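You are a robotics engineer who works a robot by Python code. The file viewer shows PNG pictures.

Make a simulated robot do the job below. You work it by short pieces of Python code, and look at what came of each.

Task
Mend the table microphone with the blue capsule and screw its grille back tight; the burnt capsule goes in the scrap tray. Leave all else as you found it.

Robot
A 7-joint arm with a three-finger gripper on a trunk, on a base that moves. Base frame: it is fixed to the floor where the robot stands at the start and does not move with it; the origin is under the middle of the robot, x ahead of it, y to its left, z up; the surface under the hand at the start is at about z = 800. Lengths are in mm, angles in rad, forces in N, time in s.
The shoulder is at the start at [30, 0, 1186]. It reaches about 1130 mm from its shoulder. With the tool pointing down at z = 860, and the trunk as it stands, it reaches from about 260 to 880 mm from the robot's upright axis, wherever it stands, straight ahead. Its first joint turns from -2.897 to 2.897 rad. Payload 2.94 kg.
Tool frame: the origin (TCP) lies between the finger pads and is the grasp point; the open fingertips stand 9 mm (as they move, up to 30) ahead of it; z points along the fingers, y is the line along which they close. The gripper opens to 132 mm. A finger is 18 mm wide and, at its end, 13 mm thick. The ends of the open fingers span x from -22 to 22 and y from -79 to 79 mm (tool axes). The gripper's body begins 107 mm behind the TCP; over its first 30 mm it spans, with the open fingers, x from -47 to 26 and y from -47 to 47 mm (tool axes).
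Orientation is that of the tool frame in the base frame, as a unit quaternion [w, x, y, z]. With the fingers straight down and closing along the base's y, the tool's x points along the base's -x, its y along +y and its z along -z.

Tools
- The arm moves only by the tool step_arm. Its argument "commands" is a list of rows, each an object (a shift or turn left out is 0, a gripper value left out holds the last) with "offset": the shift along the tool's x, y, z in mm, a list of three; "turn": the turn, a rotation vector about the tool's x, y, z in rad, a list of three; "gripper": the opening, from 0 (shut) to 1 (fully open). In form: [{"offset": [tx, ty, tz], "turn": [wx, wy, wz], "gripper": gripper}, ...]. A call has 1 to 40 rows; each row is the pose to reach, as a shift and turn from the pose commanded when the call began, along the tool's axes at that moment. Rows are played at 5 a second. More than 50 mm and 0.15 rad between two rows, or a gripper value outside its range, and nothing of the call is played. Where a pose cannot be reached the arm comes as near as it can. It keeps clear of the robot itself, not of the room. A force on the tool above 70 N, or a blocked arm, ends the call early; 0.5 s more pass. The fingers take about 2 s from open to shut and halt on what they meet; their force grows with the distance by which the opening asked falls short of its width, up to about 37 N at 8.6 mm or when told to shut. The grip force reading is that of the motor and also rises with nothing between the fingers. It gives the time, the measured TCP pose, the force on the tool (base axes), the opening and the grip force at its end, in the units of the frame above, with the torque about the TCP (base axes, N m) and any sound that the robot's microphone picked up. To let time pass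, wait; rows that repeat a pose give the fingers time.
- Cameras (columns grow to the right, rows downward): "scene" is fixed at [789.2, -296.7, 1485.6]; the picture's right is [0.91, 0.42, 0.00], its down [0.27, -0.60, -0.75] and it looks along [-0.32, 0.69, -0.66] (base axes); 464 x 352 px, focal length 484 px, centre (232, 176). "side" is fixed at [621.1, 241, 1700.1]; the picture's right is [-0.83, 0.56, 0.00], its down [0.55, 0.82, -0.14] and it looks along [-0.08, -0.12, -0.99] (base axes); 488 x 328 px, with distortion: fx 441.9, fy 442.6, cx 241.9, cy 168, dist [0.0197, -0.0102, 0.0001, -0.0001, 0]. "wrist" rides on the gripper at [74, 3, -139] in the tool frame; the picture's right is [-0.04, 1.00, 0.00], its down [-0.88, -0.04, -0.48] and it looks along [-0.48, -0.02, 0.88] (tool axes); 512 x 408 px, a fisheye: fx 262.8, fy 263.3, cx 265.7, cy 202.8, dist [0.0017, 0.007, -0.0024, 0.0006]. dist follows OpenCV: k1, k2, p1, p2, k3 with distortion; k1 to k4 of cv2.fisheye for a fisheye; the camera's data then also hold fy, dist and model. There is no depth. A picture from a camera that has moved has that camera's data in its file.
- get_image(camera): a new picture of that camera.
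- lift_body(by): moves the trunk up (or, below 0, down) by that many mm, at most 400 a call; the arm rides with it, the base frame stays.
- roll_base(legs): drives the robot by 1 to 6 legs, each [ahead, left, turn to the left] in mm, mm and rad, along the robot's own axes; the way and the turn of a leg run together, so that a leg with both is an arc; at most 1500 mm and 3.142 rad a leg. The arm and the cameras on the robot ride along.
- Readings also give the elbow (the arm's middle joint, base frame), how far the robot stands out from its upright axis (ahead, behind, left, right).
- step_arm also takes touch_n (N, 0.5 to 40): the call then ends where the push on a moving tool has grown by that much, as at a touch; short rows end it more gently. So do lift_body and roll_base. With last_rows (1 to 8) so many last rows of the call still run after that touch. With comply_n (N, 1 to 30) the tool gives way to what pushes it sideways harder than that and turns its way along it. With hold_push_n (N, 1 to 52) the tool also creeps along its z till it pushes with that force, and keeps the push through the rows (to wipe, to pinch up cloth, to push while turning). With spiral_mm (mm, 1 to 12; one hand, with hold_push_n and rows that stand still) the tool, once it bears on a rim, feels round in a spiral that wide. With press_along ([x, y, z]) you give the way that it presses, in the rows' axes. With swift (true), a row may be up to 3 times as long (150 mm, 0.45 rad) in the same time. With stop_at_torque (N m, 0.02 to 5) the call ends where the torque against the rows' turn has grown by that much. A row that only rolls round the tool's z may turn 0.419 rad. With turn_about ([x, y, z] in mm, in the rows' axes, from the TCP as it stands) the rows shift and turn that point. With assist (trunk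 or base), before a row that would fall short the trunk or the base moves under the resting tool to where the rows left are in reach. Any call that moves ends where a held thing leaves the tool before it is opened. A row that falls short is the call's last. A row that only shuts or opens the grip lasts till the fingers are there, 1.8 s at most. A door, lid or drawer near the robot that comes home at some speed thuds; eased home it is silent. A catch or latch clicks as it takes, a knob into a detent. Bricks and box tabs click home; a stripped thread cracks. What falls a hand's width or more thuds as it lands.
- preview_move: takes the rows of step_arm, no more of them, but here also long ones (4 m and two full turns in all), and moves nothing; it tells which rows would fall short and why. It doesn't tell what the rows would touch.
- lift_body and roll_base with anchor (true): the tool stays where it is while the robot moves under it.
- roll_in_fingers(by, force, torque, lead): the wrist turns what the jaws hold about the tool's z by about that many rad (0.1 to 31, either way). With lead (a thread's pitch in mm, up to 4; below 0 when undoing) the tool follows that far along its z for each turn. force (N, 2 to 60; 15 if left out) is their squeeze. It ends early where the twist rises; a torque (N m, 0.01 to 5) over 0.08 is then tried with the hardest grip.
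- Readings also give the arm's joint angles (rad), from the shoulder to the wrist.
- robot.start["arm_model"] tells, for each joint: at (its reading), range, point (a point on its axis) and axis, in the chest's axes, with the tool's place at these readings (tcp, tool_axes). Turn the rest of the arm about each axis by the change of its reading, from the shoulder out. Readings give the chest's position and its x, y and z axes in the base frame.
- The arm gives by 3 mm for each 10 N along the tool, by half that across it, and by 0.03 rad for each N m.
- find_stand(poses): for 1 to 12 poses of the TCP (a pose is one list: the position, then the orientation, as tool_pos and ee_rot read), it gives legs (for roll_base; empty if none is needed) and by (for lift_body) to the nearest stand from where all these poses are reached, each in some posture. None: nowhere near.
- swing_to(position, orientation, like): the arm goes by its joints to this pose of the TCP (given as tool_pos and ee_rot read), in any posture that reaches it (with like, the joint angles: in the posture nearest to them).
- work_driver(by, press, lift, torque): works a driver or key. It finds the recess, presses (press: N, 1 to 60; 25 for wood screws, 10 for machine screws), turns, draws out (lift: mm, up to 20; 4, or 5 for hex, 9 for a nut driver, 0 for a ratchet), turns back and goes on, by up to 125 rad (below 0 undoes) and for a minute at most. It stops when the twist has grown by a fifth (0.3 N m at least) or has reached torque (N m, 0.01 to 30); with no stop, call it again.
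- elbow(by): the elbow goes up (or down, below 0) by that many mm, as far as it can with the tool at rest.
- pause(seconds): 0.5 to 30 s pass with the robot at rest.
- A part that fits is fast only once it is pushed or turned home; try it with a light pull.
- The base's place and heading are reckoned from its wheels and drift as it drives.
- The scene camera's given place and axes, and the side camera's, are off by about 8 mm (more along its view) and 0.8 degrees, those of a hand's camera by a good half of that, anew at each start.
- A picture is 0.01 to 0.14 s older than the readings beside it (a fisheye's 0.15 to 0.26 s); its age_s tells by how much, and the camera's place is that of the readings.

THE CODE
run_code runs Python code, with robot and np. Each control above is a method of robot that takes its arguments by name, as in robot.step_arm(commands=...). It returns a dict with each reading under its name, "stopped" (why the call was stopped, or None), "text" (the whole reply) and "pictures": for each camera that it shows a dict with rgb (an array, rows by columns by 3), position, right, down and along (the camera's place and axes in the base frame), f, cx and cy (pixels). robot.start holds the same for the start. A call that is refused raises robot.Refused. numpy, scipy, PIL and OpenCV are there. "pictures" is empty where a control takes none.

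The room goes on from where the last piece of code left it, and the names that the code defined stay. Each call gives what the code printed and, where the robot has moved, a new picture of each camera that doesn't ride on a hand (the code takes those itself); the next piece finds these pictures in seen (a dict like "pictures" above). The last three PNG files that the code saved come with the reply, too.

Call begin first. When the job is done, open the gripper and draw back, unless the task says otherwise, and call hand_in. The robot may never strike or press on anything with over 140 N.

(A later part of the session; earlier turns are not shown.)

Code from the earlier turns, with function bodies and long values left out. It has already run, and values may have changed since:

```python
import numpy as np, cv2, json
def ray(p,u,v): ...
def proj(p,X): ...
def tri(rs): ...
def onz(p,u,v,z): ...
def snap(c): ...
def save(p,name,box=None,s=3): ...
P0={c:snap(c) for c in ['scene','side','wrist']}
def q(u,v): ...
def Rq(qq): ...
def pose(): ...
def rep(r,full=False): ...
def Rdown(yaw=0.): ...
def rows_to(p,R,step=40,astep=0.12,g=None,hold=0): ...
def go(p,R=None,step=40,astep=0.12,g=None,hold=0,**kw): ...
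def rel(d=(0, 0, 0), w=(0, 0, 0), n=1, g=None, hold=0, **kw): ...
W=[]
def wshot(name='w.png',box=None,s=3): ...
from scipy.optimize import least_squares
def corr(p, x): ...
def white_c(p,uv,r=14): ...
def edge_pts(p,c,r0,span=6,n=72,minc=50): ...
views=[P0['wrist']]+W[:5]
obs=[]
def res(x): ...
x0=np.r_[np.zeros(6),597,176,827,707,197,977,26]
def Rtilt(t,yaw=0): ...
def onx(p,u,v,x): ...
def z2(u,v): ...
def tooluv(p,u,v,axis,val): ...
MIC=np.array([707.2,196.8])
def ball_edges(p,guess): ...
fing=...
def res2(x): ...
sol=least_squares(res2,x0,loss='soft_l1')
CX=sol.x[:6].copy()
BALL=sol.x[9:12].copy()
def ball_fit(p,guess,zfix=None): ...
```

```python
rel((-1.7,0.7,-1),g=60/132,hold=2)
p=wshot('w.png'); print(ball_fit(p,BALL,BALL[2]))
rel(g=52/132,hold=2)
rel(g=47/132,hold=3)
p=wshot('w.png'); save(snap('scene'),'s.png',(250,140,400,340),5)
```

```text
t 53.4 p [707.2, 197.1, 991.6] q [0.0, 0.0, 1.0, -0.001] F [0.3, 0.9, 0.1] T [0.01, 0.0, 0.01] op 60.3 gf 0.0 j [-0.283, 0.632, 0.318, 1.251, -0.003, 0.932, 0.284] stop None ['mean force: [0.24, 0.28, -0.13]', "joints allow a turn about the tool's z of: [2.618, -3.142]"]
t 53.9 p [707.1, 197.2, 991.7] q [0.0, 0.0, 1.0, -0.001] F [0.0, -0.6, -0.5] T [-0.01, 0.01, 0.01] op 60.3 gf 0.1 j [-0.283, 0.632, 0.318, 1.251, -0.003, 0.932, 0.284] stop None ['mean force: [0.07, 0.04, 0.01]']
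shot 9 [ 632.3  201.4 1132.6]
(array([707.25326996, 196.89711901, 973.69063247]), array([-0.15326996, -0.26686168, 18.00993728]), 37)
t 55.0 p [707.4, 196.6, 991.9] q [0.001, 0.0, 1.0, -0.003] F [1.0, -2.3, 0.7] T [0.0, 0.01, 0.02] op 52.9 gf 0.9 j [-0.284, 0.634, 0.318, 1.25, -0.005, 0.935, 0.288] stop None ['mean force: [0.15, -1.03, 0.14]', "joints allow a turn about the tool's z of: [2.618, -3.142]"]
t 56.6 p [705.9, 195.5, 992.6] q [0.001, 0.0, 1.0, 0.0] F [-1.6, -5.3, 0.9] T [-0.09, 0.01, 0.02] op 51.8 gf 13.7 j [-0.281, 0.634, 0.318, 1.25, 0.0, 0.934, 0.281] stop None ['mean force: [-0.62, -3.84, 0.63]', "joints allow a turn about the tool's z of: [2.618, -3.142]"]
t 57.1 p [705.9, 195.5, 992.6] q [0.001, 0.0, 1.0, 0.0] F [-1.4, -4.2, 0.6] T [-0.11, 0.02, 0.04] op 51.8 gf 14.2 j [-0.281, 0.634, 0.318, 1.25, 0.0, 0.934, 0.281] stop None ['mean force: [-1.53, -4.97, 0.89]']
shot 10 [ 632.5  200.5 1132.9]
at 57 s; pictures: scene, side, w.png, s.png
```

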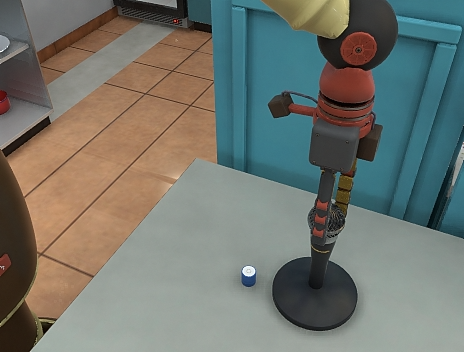

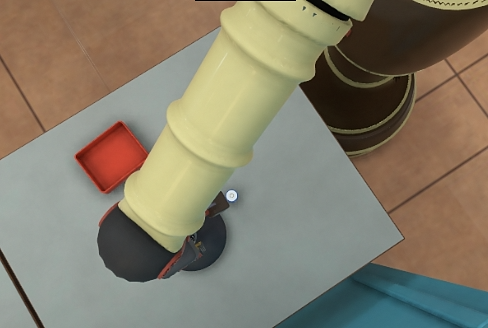

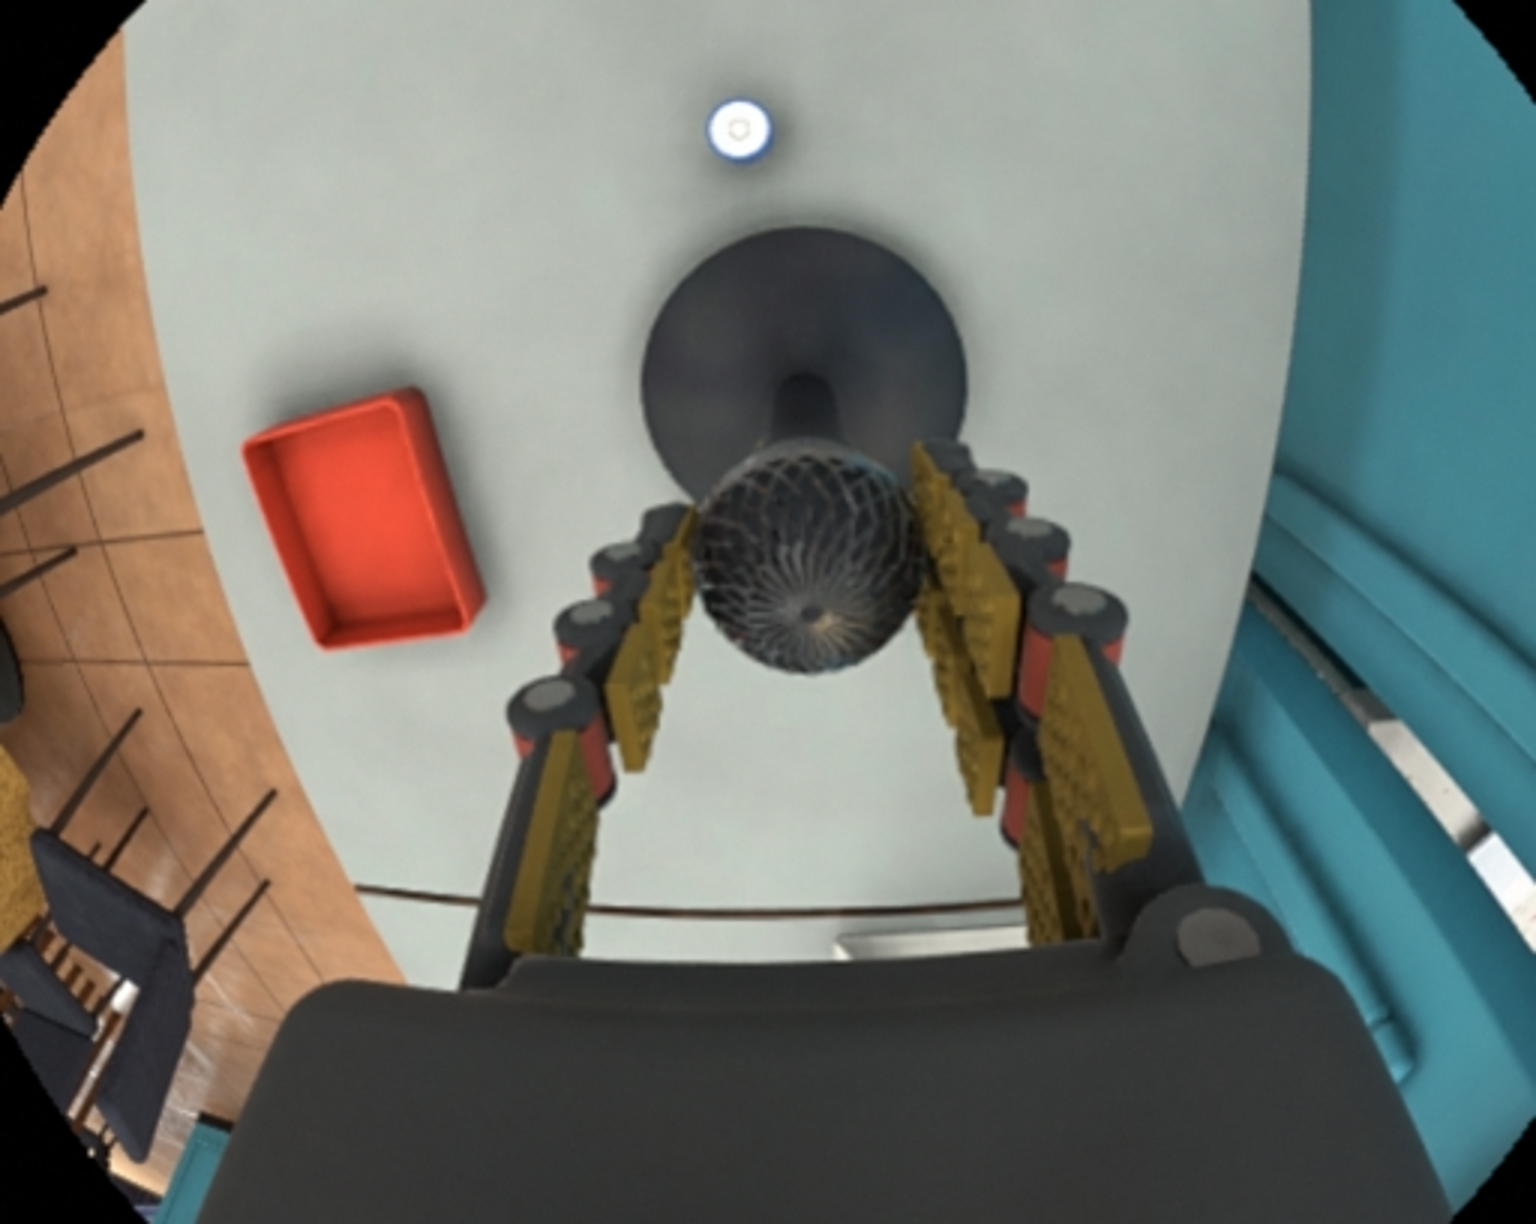

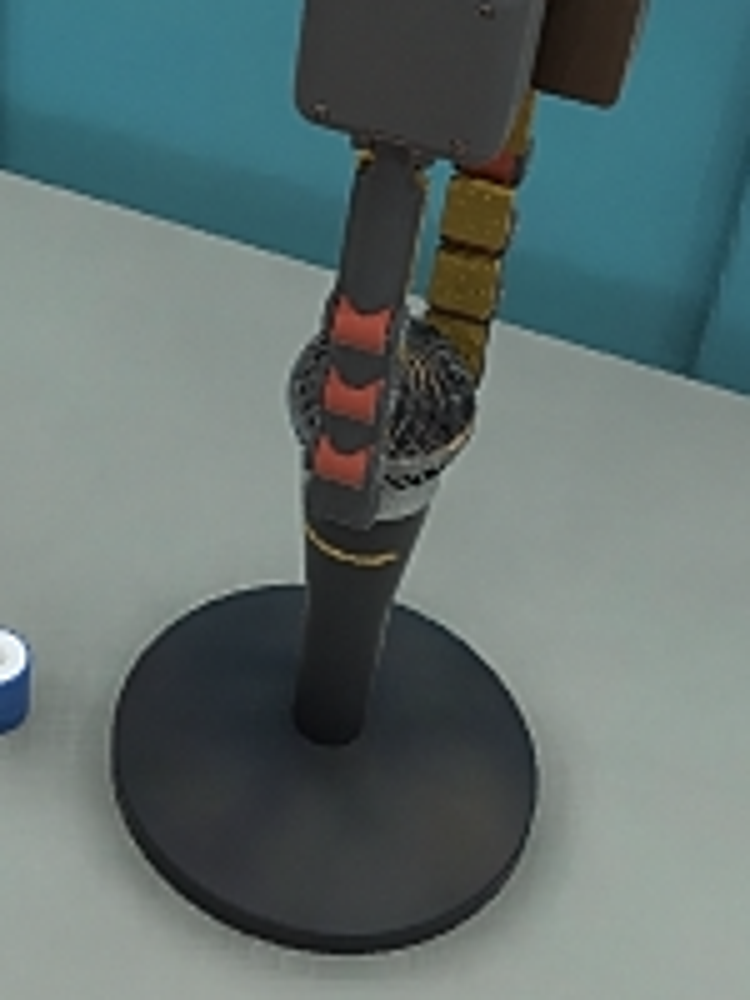

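```python
def meanF(r):
    for l in r['text'].split('\n'):
        if l.startswith('mean force'): return np.array(json.loads(l.split(':')[1]))
    return np.array(r['contact_force'])
rel((-0.2,-0.7,0),hold=3)
rel(g=43/132,hold=3)
for i in range(4):
    r=rel(w=(0,0,-0.04),n=2,hold=2,stop_at_torque=0.6)
save(snap('scene'),'s.png',(250,140,400,340),5)
```

```text
t 58.0 p [705.9, 195.5, 992.6] q [0.001, 0.0, 1.0, 0.0] F [0.1, -3.9, 0.5] T [-0.09, 0.04, 0.06] op 51.8 gf 14.2 j [-0.281, 0.634, 0.318, 1.25, 0.0, 0.934, 0.281] stop None ['mean force: [-1.47, -5.05, 0.94]', "joints allow a turn about the tool's z of: [2.618, -3.142]"]
t 59.4 p [705.9, 195.5, 992.7] q [0.0, 0.0, 1.0, 0.0] F [-0.9, -3.4, 0.7] T [0.02, 0.0, 0.01] op 51.2 gf 28.3 j [-0.281, 0.634, 0.316, 1.25, 0.0, 0.935, 0.279] stop None ['mean force: [-1.28, -3.47, 0.38]', "joints allow a turn about the tool's z of: [2.618, -3.142]"]
t 61.1 p [705.9, 195.5, 992.7] q [0.0, -0.014, 1.0, -0.001] F [2.3, -2.3, 3.9] T [0.03, -0.02, -0.34] op 51.2 gf 27.9 j [-0.281, 0.632, 0.318, 1.251, 0.0, 0.934, 0.251] stop None ['mean force: [1.94, -1.4, 2.44]', "joints allow a turn about the tool's z of: [2.618, -3.142]"]
t 62.0 p [705.9, 195.4, 992.7] q [0.0, -0.034, 0.999, 0.0] F [2.7, -1.8, 2.4] T [0.06, -0.02, -0.33] op 51.2 gf 28.6 j [-0.281, 0.632, 0.318, 1.251, 0.0, 0.934, 0.213] stop None ['mean force: [2.14, -1.38, 1.81]', "joints allow a turn about the tool's z of: [2.793, -3.142]"]
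t 62.9 p [705.9, 195.4, 992.7] q [0.0, -0.054, 0.999, 0.0] F [2.1, -1.1, 3.7] T [0.03, 0.0, -0.34] op 51.2 gf 28.1 j [-0.281, 0.632, 0.318, 1.251, 0.002, 0.934, 0.175] stop None ['mean force: [2.65, -1.59, 1.96]', "joints allow a turn about the tool's z of: [2.793, -3.142]"]
t 63.8 p [705.9, 195.4, 992.7] q [0.0, -0.074, 0.997, 0.0] F [2.7, -1.2, 1.9] T [0.05, -0.04, -0.3] op 51.2 gf 28.3 j [-0.281, 0.632, 0.318, 1.251, 0.002, 0.934, 0.131] stop None ['mean force: [1.78, -1.3, 2.4]', "joints allow a turn about the tool's z of: [2.793, -3.142]"]
at 64 s; pictures: scene, side, s.png
```

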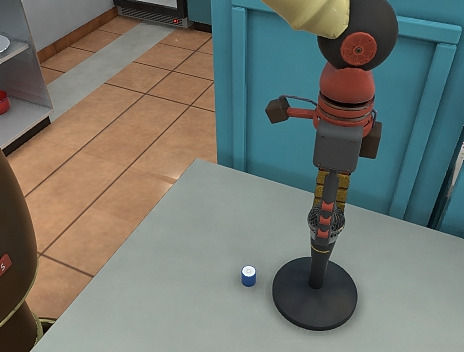

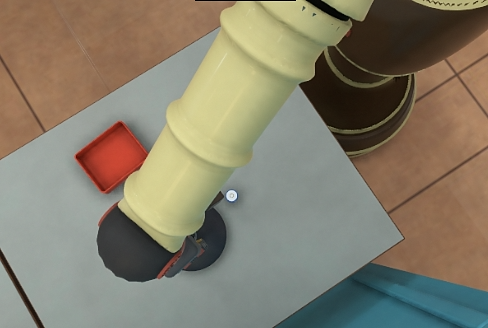

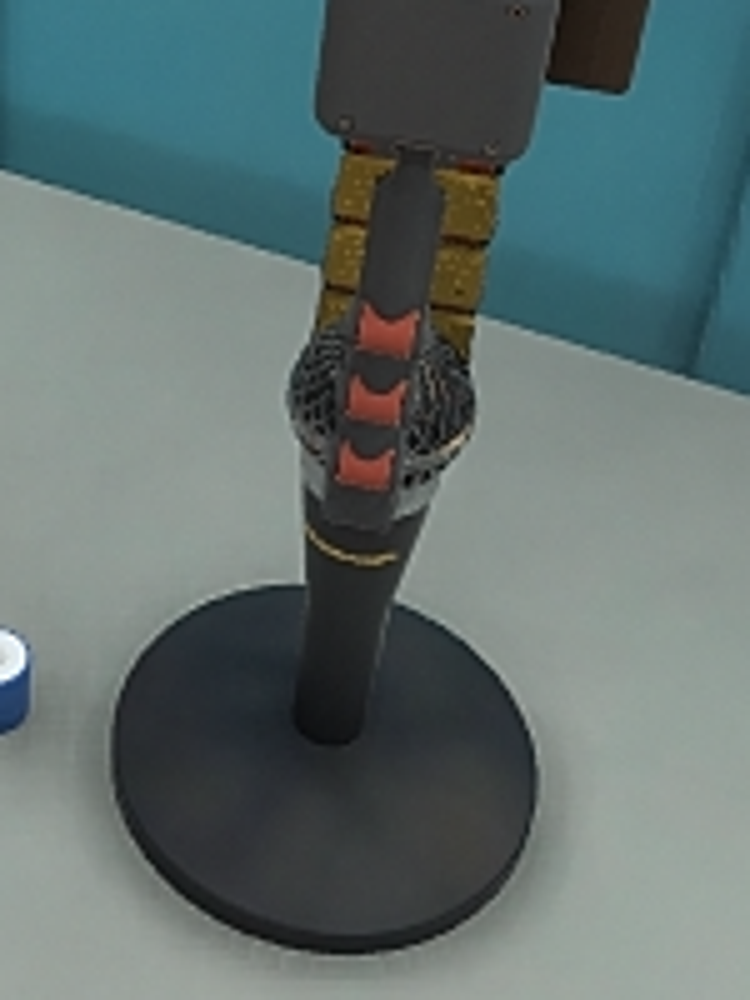

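```python
def label_info(p):
    a=p['rgb'][240:260,305:342].astype(float); m=np.clip((a[...,0]-a[...,2])-15,0,None)
    col=m.sum(0); xs=np.arange(305,342); return round(float((col*xs).sum()/max(col.sum(),1)),2), (col/10).round().astype(int).tolist()
print(label_info(P0['scene'])); print(label_info(snap('scene')))
for i in range(5):
    r=rel(w=(0,0,-0.15),n=3,hold=2,stop_at_torque=0.4)
print(label_info(snap('scene')))
save(snap('scene'),'s.png',(250,140,400,340),5)
p=wshot('w.png')
```

```text
(320.55, [0, 0, 0, 0, 0, 0, 0, 1, 2, 3, 3, 4, 4, 3, 3, 2, 2, 3, 3, 4, 5, 5, 4, 2, 0, 0, 0, 0, 0, 0, 0, 0, 0, 0, 0, 0, 0])
(320.36, [0, 0, 0, 0, 0, 0, 0, 2, 2, 2, 3, 4, 4, 3, 2, 2, 2, 3, 3, 4, 4, 4, 3, 1, 0, 0, 0, 0, 0, 0, 0, 0, 0, 0, 0, 0, 0])
t 64.9 p [706.0, 195.4, 992.7] q [-0.001, -0.149, 0.989, 0.001] F [2.6, -1.6, 2.4] T [0.05, -0.04, -0.23] op 51.2 gf 27.9 j [-0.281, 0.63, 0.319, 1.25, 0.002, 0.934, -0.021] stop None ['mean force: [2.2, -1.76, 2.26]', "joints allow a turn about the tool's z of: [2.967, -2.967]"]
t 66.0 p [706.1, 195.3, 992.8] q [0.0, -0.225, 0.974, 0.0] F [2.9, -1.9, 3.1] T [0.03, 0.01, -0.07] op 51.2 gf 28.6 j [-0.281, 0.63, 0.319, 1.25, 0.002, 0.934, -0.173] stop None ['mean force: [2.31, -1.38, 2.43]', "joints allow a turn about the tool's z of: [3.142, -2.793]"]
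t 67.1 p [706.2, 195.3, 992.8] q [-0.001, -0.299, 0.954, 0.0] F [3.5, -1.3, 1.6] T [0.05, -0.01, -0.02] op 51.2 gf 27.7 j [-0.281, 0.63, 0.319, 1.248, 0.002, 0.935, -0.326] stop None ['mean force: [3.08, -1.19, 2.13]', "joints allow a turn about the tool's z of: [3.316, -2.618]"]
t 68.2 p [706.3, 195.3, 992.8] q [0.0, -0.37, 0.929, 0.0] F [2.5, -1.9, 2.7] T [0.01, 0.01, -0.01] op 51.2 gf 27.8 j [-0.281, 0.63, 0.321, 1.248, 0.002, 0.935, -0.478] stop None ['mean force: [2.48, -1.43, 2.48]', "joints allow a turn about the tool's z of: [3.491, -2.443]"]
t 69.3 p [706.4, 195.3, 992.9] q [0.0, -0.439, 0.899, 0.0] F [3.4, -0.6, 1.5] T [0.02, -0.01, -0.03] op 51.2 gf 27.7 j [-0.281, 0.632, 0.321, 1.246, 0.002, 0.937, -0.628] stop None ['mean force: [2.46, -1.57, 2.39]', "joints allow a turn about the tool's z of: [3.491, -2.269]"]
(320.38, [0, 0, 0, 0, 0, 0, 0, 1, 2, 3, 3, 4, 4, 3, 2, 2, 2, 3, 3, 4, 4, 4, 3, 1, 0, 0, 0, 0, 0, 0, 0, 0, 0, 0, 0, 0, 0])
t 69.8 p [706.4, 195.3, 992.9] q [0.0, -0.439, 0.899, 0.0] F [2.2, -1.7, 2.3] T [0.04, 0.0, -0.03] op 51.2 gf 27.9 j [-0.281, 0.632, 0.321, 1.246, 0.002, 0.937, -0.628] stop None ['mean force: [2.26, -1.69, 2.38]']
shot 11 [ 659.2  139.1 1132.7]
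at 70 s; pictures: scene, side, s.png, w.png
```

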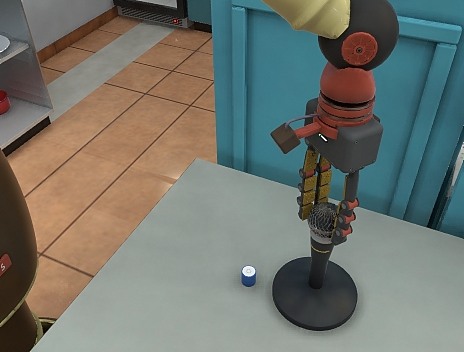

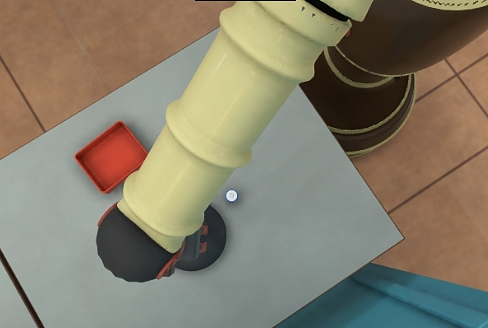

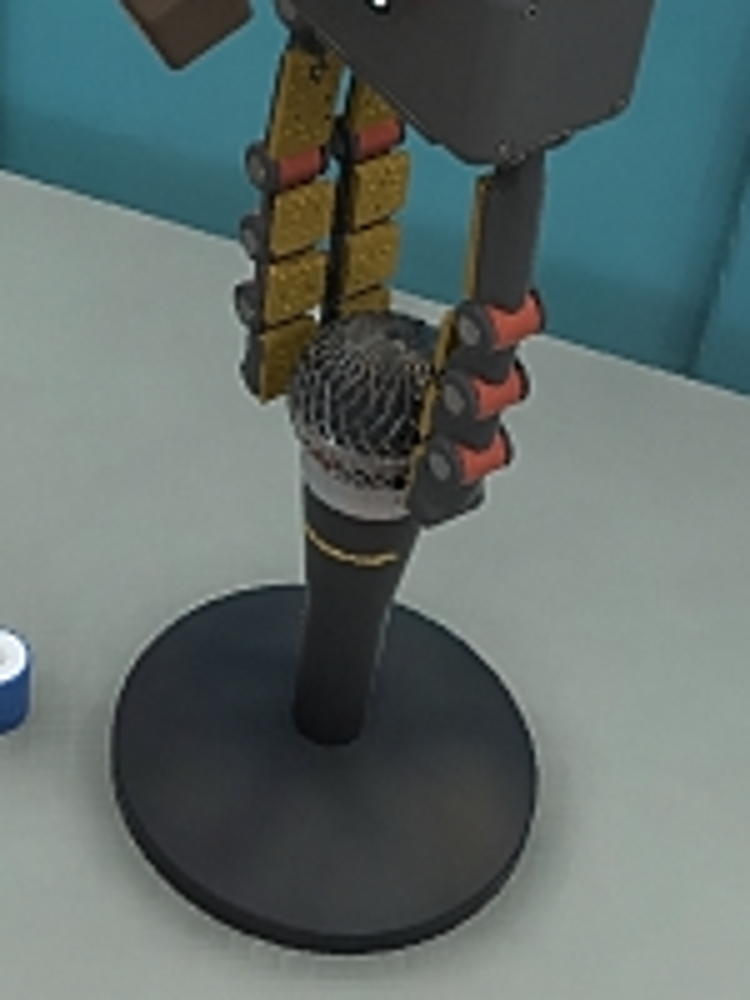

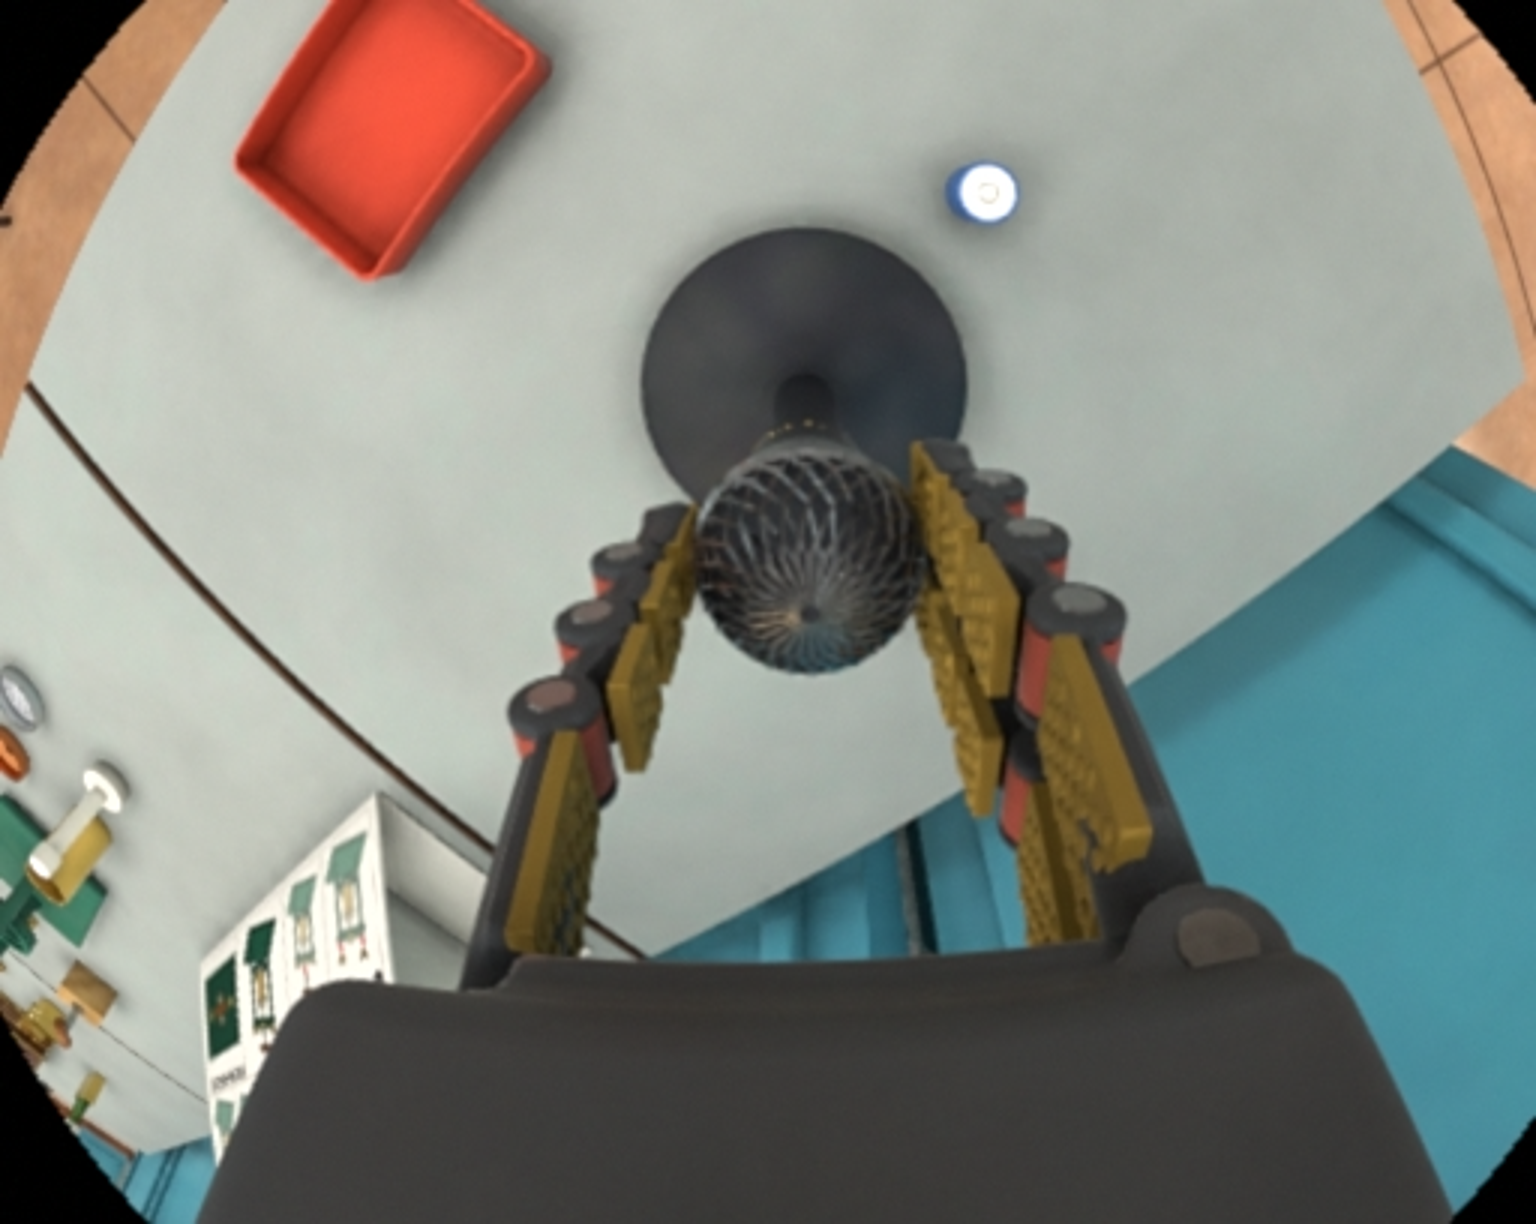

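```python
r=rep(robot.roll_in_fingers(by=-6.3,force=15,lead=-1.5))
print(r['text'])
print(label_info(snap('scene')))
save(snap('scene'),'s.png',(250,140,400,340),5)
p=wshot('w.png')
```

```text
t 103.0 p [707.1, 197.3, 995.3] q [0.002, -0.445, 0.896, 0.002] F [0.2, 0.3, 0.2] T [-0.01, 0.01, -0.03] op 64.1 gf 0.1 j [-0.279, 0.607, 0.368, 1.213, 0.007, 0.944, -0.648] stop None ['mean force: [0.49, -0.15, 0.13]', 'fingers rolled: -6.301', 'strokes: 4']
t: 103.0
tool_pos: [707.1, 197.3, 995.3]
ee_rot: [0.002, -0.445, 0.896, 0.002]
contact_force: [0.2, 0.3, 0.2]
mean force: [0.49, -0.15, 0.13]
ft_torque: [-0.01, 0.01, -0.03]
opening: 64.1
grasp_force: 0.1
joint angles: [-0.279, 0.607, 0.368, 1.213, 0.007, 0.944, -0.648]
elbow: [353.3, 91.9, 1473.9]
trunk travel left (down, up): [-263.0, 277.0]
robot x, y, heading: [0.8, -0.1, -0.001]
stands out: [767.0, 270.0, 290.0, 270.0]
chest position: [7.3, 3.1, 1198.4]
chest axes: [[1.0, 0.0, -0.0059], [0.0, 1.0, -0.0025], [0.0059, 0.0025, 1.0]]
fingers rolled: -6.301
strokes: 4
(320.46, [0, 0, 0, 0, 0, 0, 0, 2, 2, 2, 3, 4, 4, 3, 2, 2, 3, 3, 4, 4, 5, 5, 3, 1, 0, 0, 0, 0, 0, 0, 0, 0, 0, 0, 0, 0, 0])
t 103.5 p [707.1, 197.2, 995.3] q [0.002, -0.445, 0.896, 0.002] F [0.6, -1.2, -0.3] T [0.01, 0.0, 0.01] op 64.1 gf 0.0 j [-0.279, 0.607, 0.368, 1.213, 0.007, 0.944, -0.648] stop None ['mean force: [0.45, 0.11, -0.27]']
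shot 12 [ 660.8  138.8 1134.7]
at 104 s; pictures: scene, side, s.png, w.png
```

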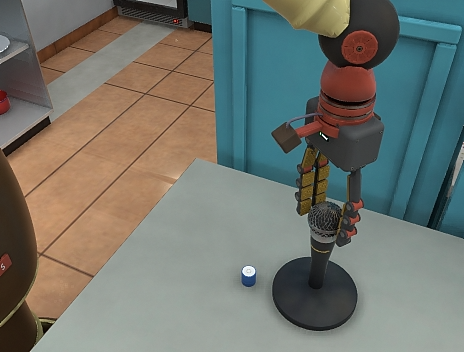

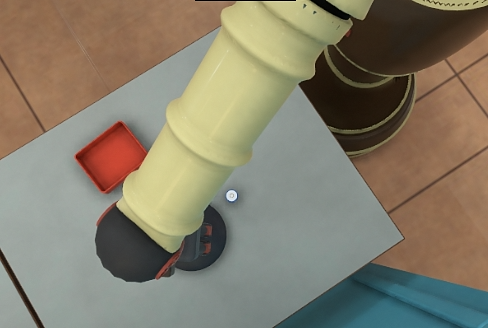

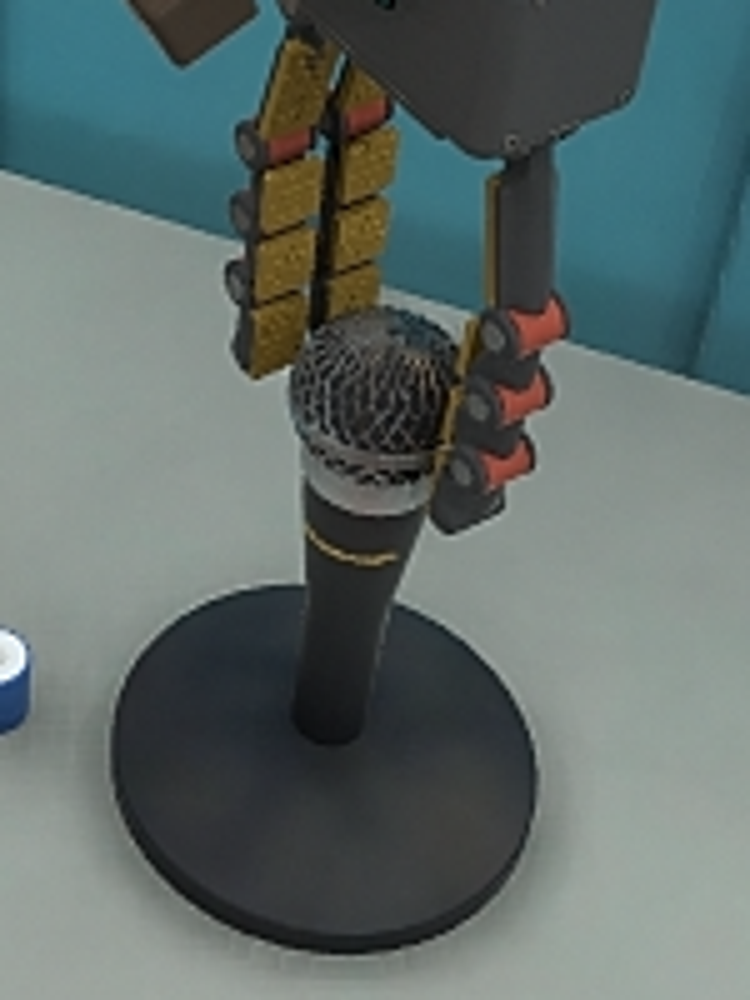

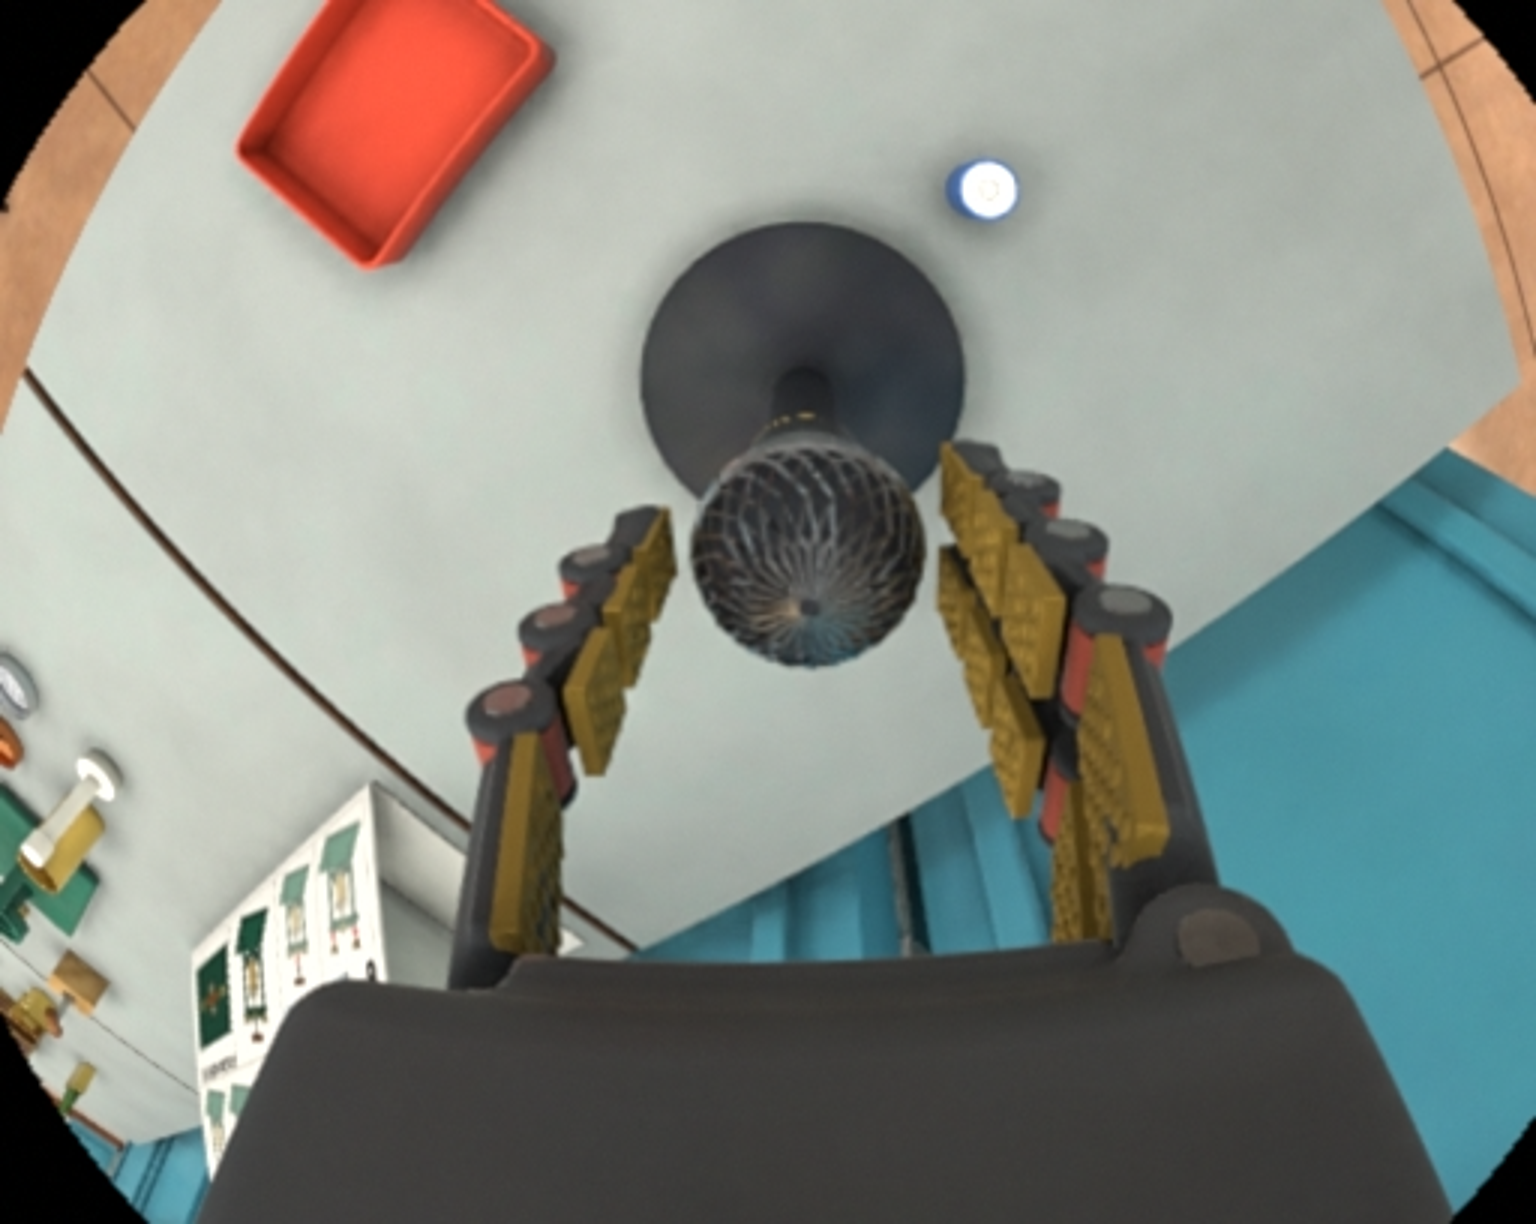

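```python
r=rep(robot.roll_in_fingers(by=-9.4,force=15,lead=-2))
print(label_info(snap('scene')))
save(snap('scene'),'s.png',(250,140,400,340),5)
p=wshot('w.png')
```

```text
t 150.3 p [707.3, 195.0, 998.4] q [-0.002, -0.439, 0.898, 0.008] F [-0.3, 0.2, 0.0] T [-0.01, 0.02, -0.01] op 64.1 gf 0.0 j [-0.272, 0.595, 0.396, 1.183, 0.021, 0.967, -0.651] stop None ['mean force: [-0.5, -0.2, 0.16]', 'fingers rolled: -9.407', 'strokes: 5']
(320.08, [0, 0, 0, 0, 0, 0, 0, 2, 2, 3, 4, 4, 4, 3, 2, 2, 2, 3, 3, 4, 5, 4, 3, 1, 0, 0, 0, 0, 0, 0, 0, 0, 0, 0, 0, 0, 0])
t 150.8 p [707.2, 195.0, 998.4] q [-0.002, -0.439, 0.898, 0.008] F [-0.3, 0.3, 1.1] T [-0.02, -0.01, 0.01] op 64.1 gf 0.1 j [-0.272, 0.595, 0.396, 1.183, 0.021, 0.967, -0.651] stop None ['mean force: [0.49, 0.38, 0.2]']
shot 13 [ 660.   136.3 1136.5]
at 151 s; pictures: scene, side, s.png, w.png
```

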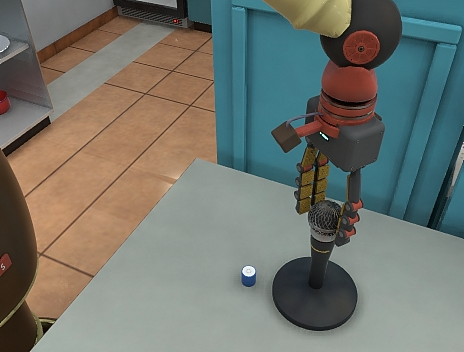

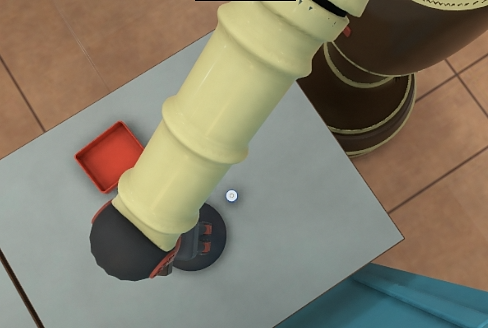

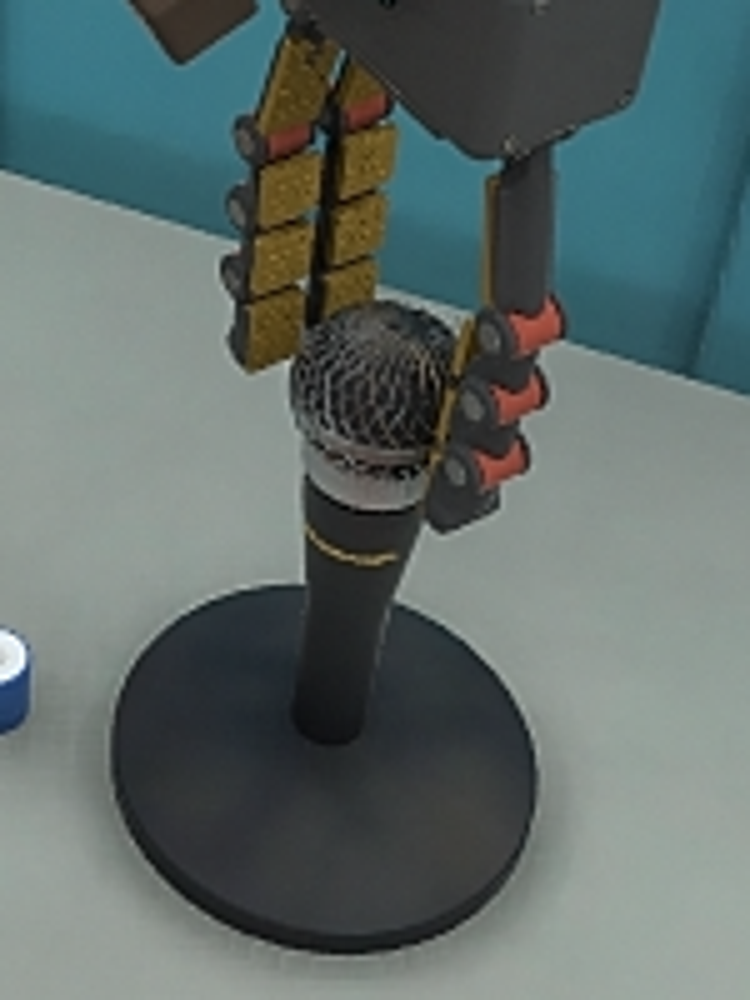

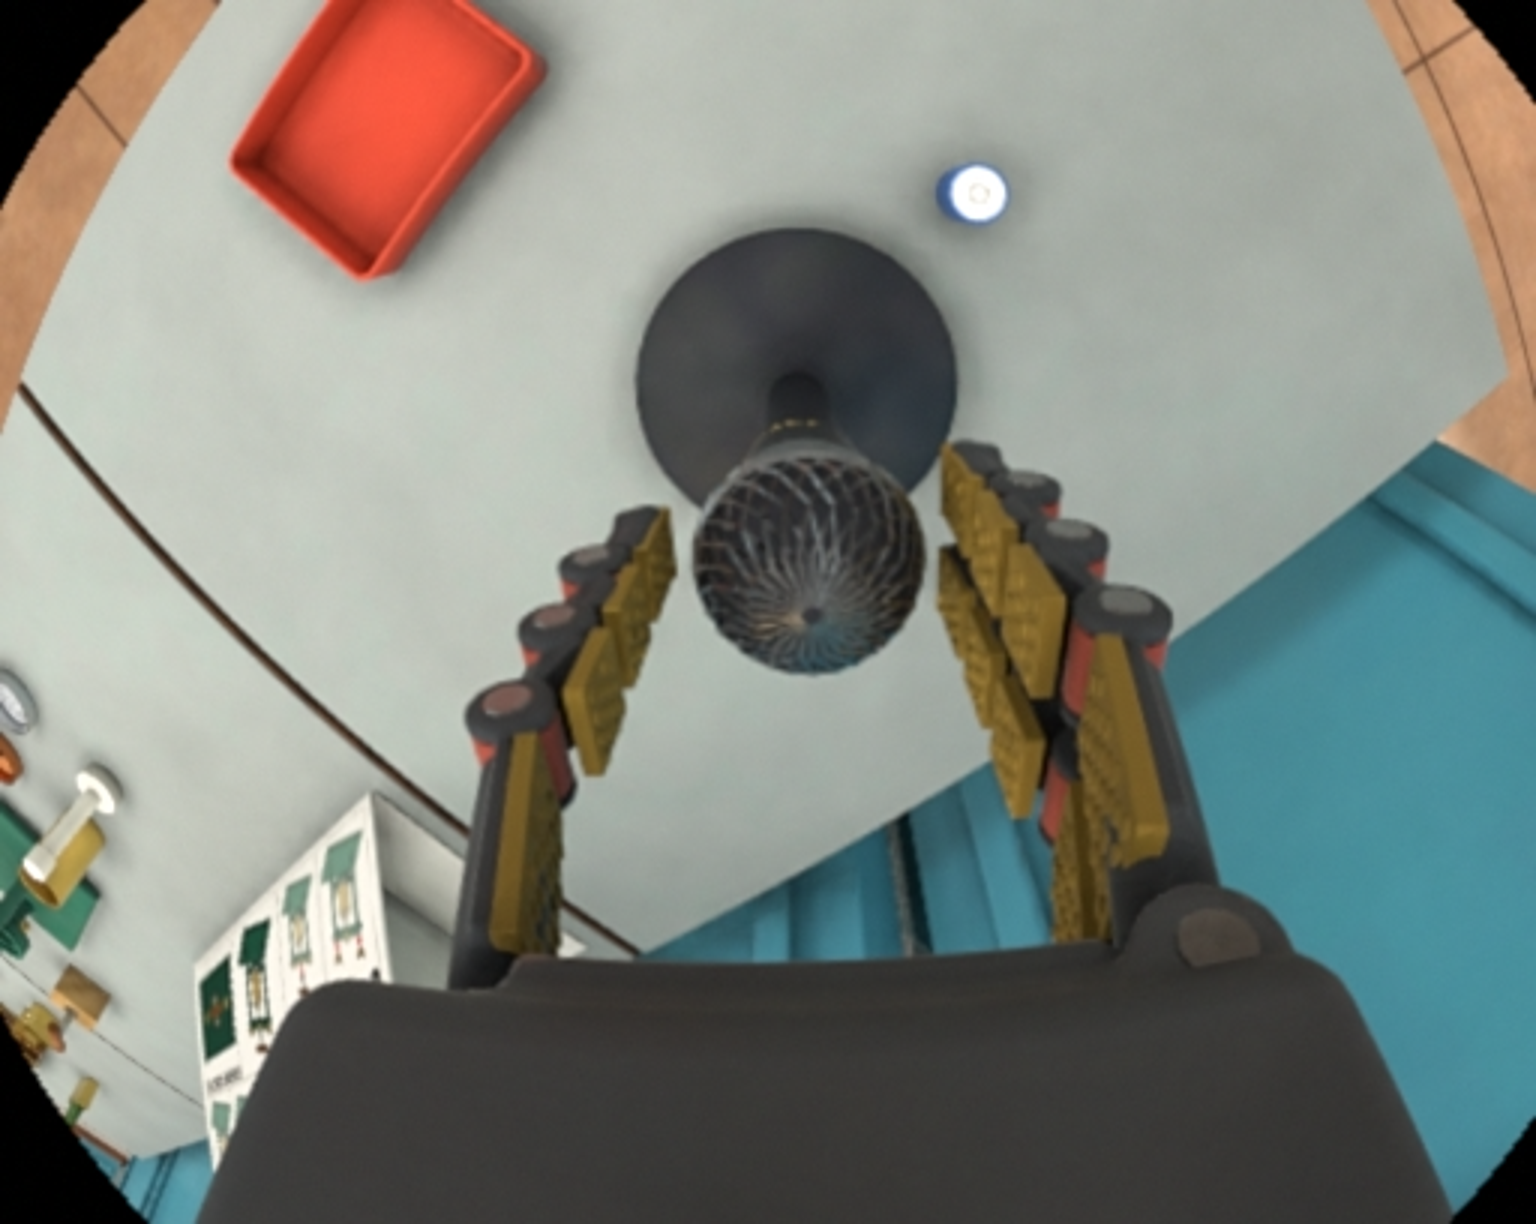

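```python
go([707.0,196.6,997],Rdown(0.9),hold=2)
p=wshot('w.png'); print(ball_fit(p,BALL+[0,0,5],BALL[2]+5))
rel(g=46/132,hold=4)
rel((0,0,1.5),hold=3)
rel((0,0,1.5),hold=3)
```

```text
t 151.5 p [706.4, 196.9, 994.8] q [0.001, -0.436, 0.9, -0.001] F [-0.3, -0.6, -0.1] T [0.0, 0.05, 0.01] op 64.1 gf 0.0 j [-0.281, 0.59, 0.401, 1.19, 0.0, 0.951, -0.621] stop None ['mean force: [0.53, -0.11, -0.33]', "joints allow a turn about the tool's z of: [3.491, -2.269]"]
t 152.0 p [706.4, 196.9, 994.8] q [0.001, -0.436, 0.9, -0.001] F [-0.5, -0.1, -0.3] T [0.02, -0.05, -0.03] op 64.1 gf 0.0 j [-0.281, 0.59, 0.401, 1.19, 0.002, 0.949, -0.621] stop None ['mean force: [0.21, -0.08, -0.16]']
shot 14 [ 658.1  141.1 1135. ]
(array([706.14190265, 195.98119778, 978.69063247]), array([ 0.89593509, -0.32393891, 16.1094661 ]), 42)
t 153.8 p [707.3, 195.1, 996.1] q [0.001, -0.437, 0.899, -0.002] F [2.8, -1.6, 0.8] T [0.04, -0.02, 0.03] op 51.5 gf 16.7 j [-0.281, 0.59, 0.401, 1.19, -0.002, 0.951, -0.621] stop None ['mean force: [1.48, -0.58, 0.0]', "joints allow a turn about the tool's z of: [3.491, -2.269]"]
t 154.7 p [707.3, 195.1, 996.1] q [0.001, -0.437, 0.899, -0.002] F [3.6, -0.7, -5.0] T [0.05, -0.05, 0.04] op 51.5 gf 17.5 j [-0.281, 0.588, 0.403, 1.192, -0.002, 0.951, -0.621] stop None ['mean force: [2.71, -0.87, -3.26]', "joints allow a turn about the tool's z of: [3.491, -2.269]"]
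t 155.6 p [707.3, 195.1, 996.1] q [0.001, -0.436, 0.9, -0.002] F [3.6, -1.6, -6.1] T [-0.01, -0.06, -0.01] op 51.5 gf 17.4 j [-0.281, 0.586, 0.403, 1.194, -0.002, 0.949, -0.621] stop None ['mean force: [4.07, -0.59, -6.2]', "joints allow a turn about the tool's z of: [3.491, -2.269]"]
at 156 s; pictures: scene, side, w.png
```

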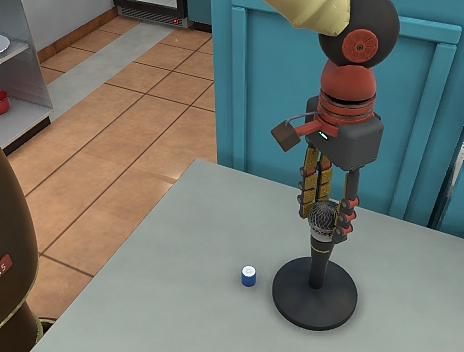

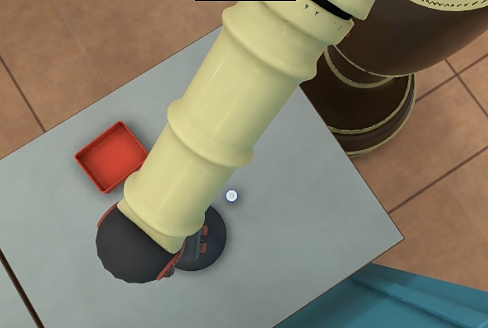

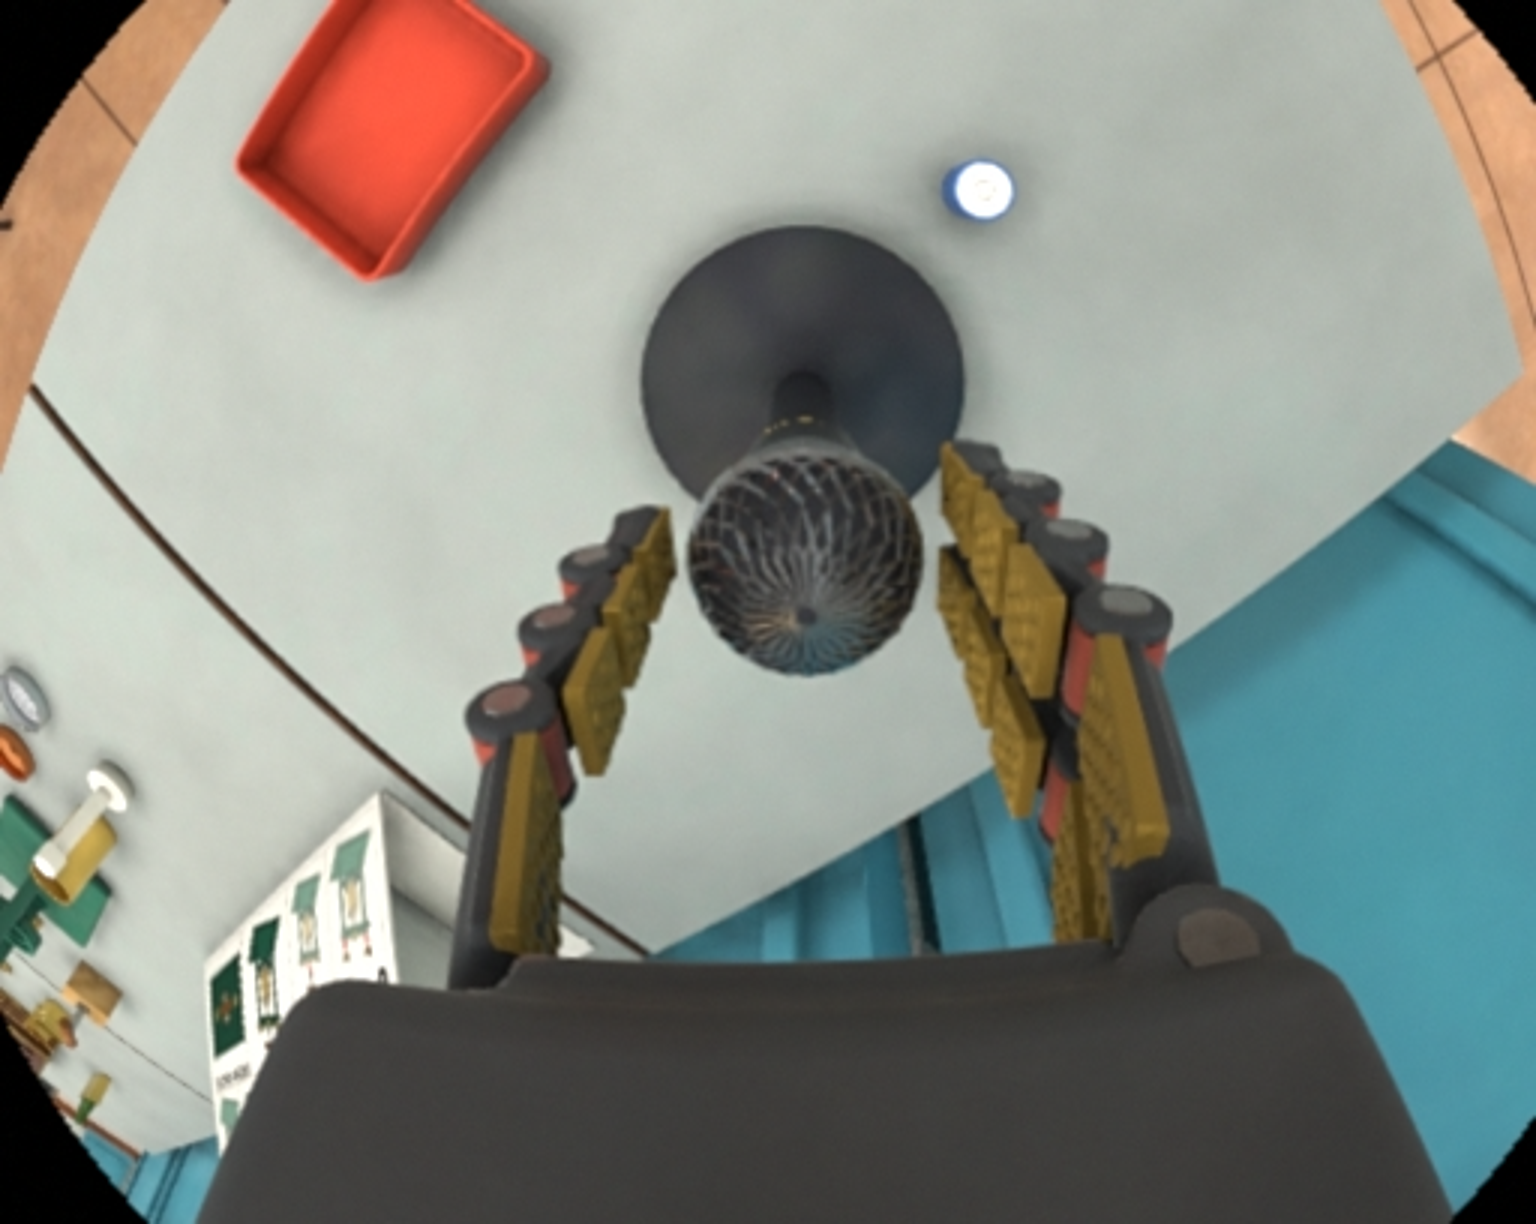

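```python
rel((0,0,-3),hold=2)
r=rep(robot.roll_in_fingers(by=-9.4,force=15,lead=-2))
print(label_info(snap('scene')))
save(snap('scene'),'s.png',(250,140,400,340),5)
p=wshot('w.png')
```

```text
t 156.3 p [707.3, 195.1, 996.1] q [0.001, -0.436, 0.9, -0.002] F [4.0, -0.7, -0.4] T [0.02, 0.03, 0.01] op 51.5 gf 17.2 j [-0.281, 0.59, 0.401, 1.19, -0.002, 0.951, -0.621] stop None ['mean force: [3.54, -0.91, -0.25]', "joints allow a turn about the tool's z of: [3.491, -2.269]"]
t 176.8 p [707.3, 197.6, 1001.9] q [0.0, 0.987, -0.16, 0.0] F [-1.3, -0.3, -0.2] T [0.01, -0.02, 0.0] op 51.5 gf 34.8 j [-0.281, 0.585, 0.403, 1.182, -0.002, 0.965, -2.538] stop it has come off its thread and is still held ['fingers rolled: -5.061', 'strokes: 3', 'stopped: it has come off its thread and is still held']
(320.36, [0, 0, 0, 0, 0, 0, 0, 2, 2, 3, 3, 4, 4, 3, 2, 2, 2, 3, 3, 4, 5, 4, 3, 1, 0, 0, 0, 0, 0, 0, 0, 0, 0, 0, 0, 0, 0])
t 177.3 p [707.3, 197.6, 1001.9] q [0.0, 0.987, -0.16, 0.0] F [0.0, 0.4, -1.2] T [0.0, 0.0, -0.01] op 51.5 gf 35.1 j [-0.281, 0.585, 0.403, 1.182, -0.002, 0.965, -2.538] stop None ['mean force: [0.03, -0.29, -0.22]']
shot 15 [ 775.5  170.1 1142.3]
at 177 s; pictures: scene, side, s.png, w.png
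```

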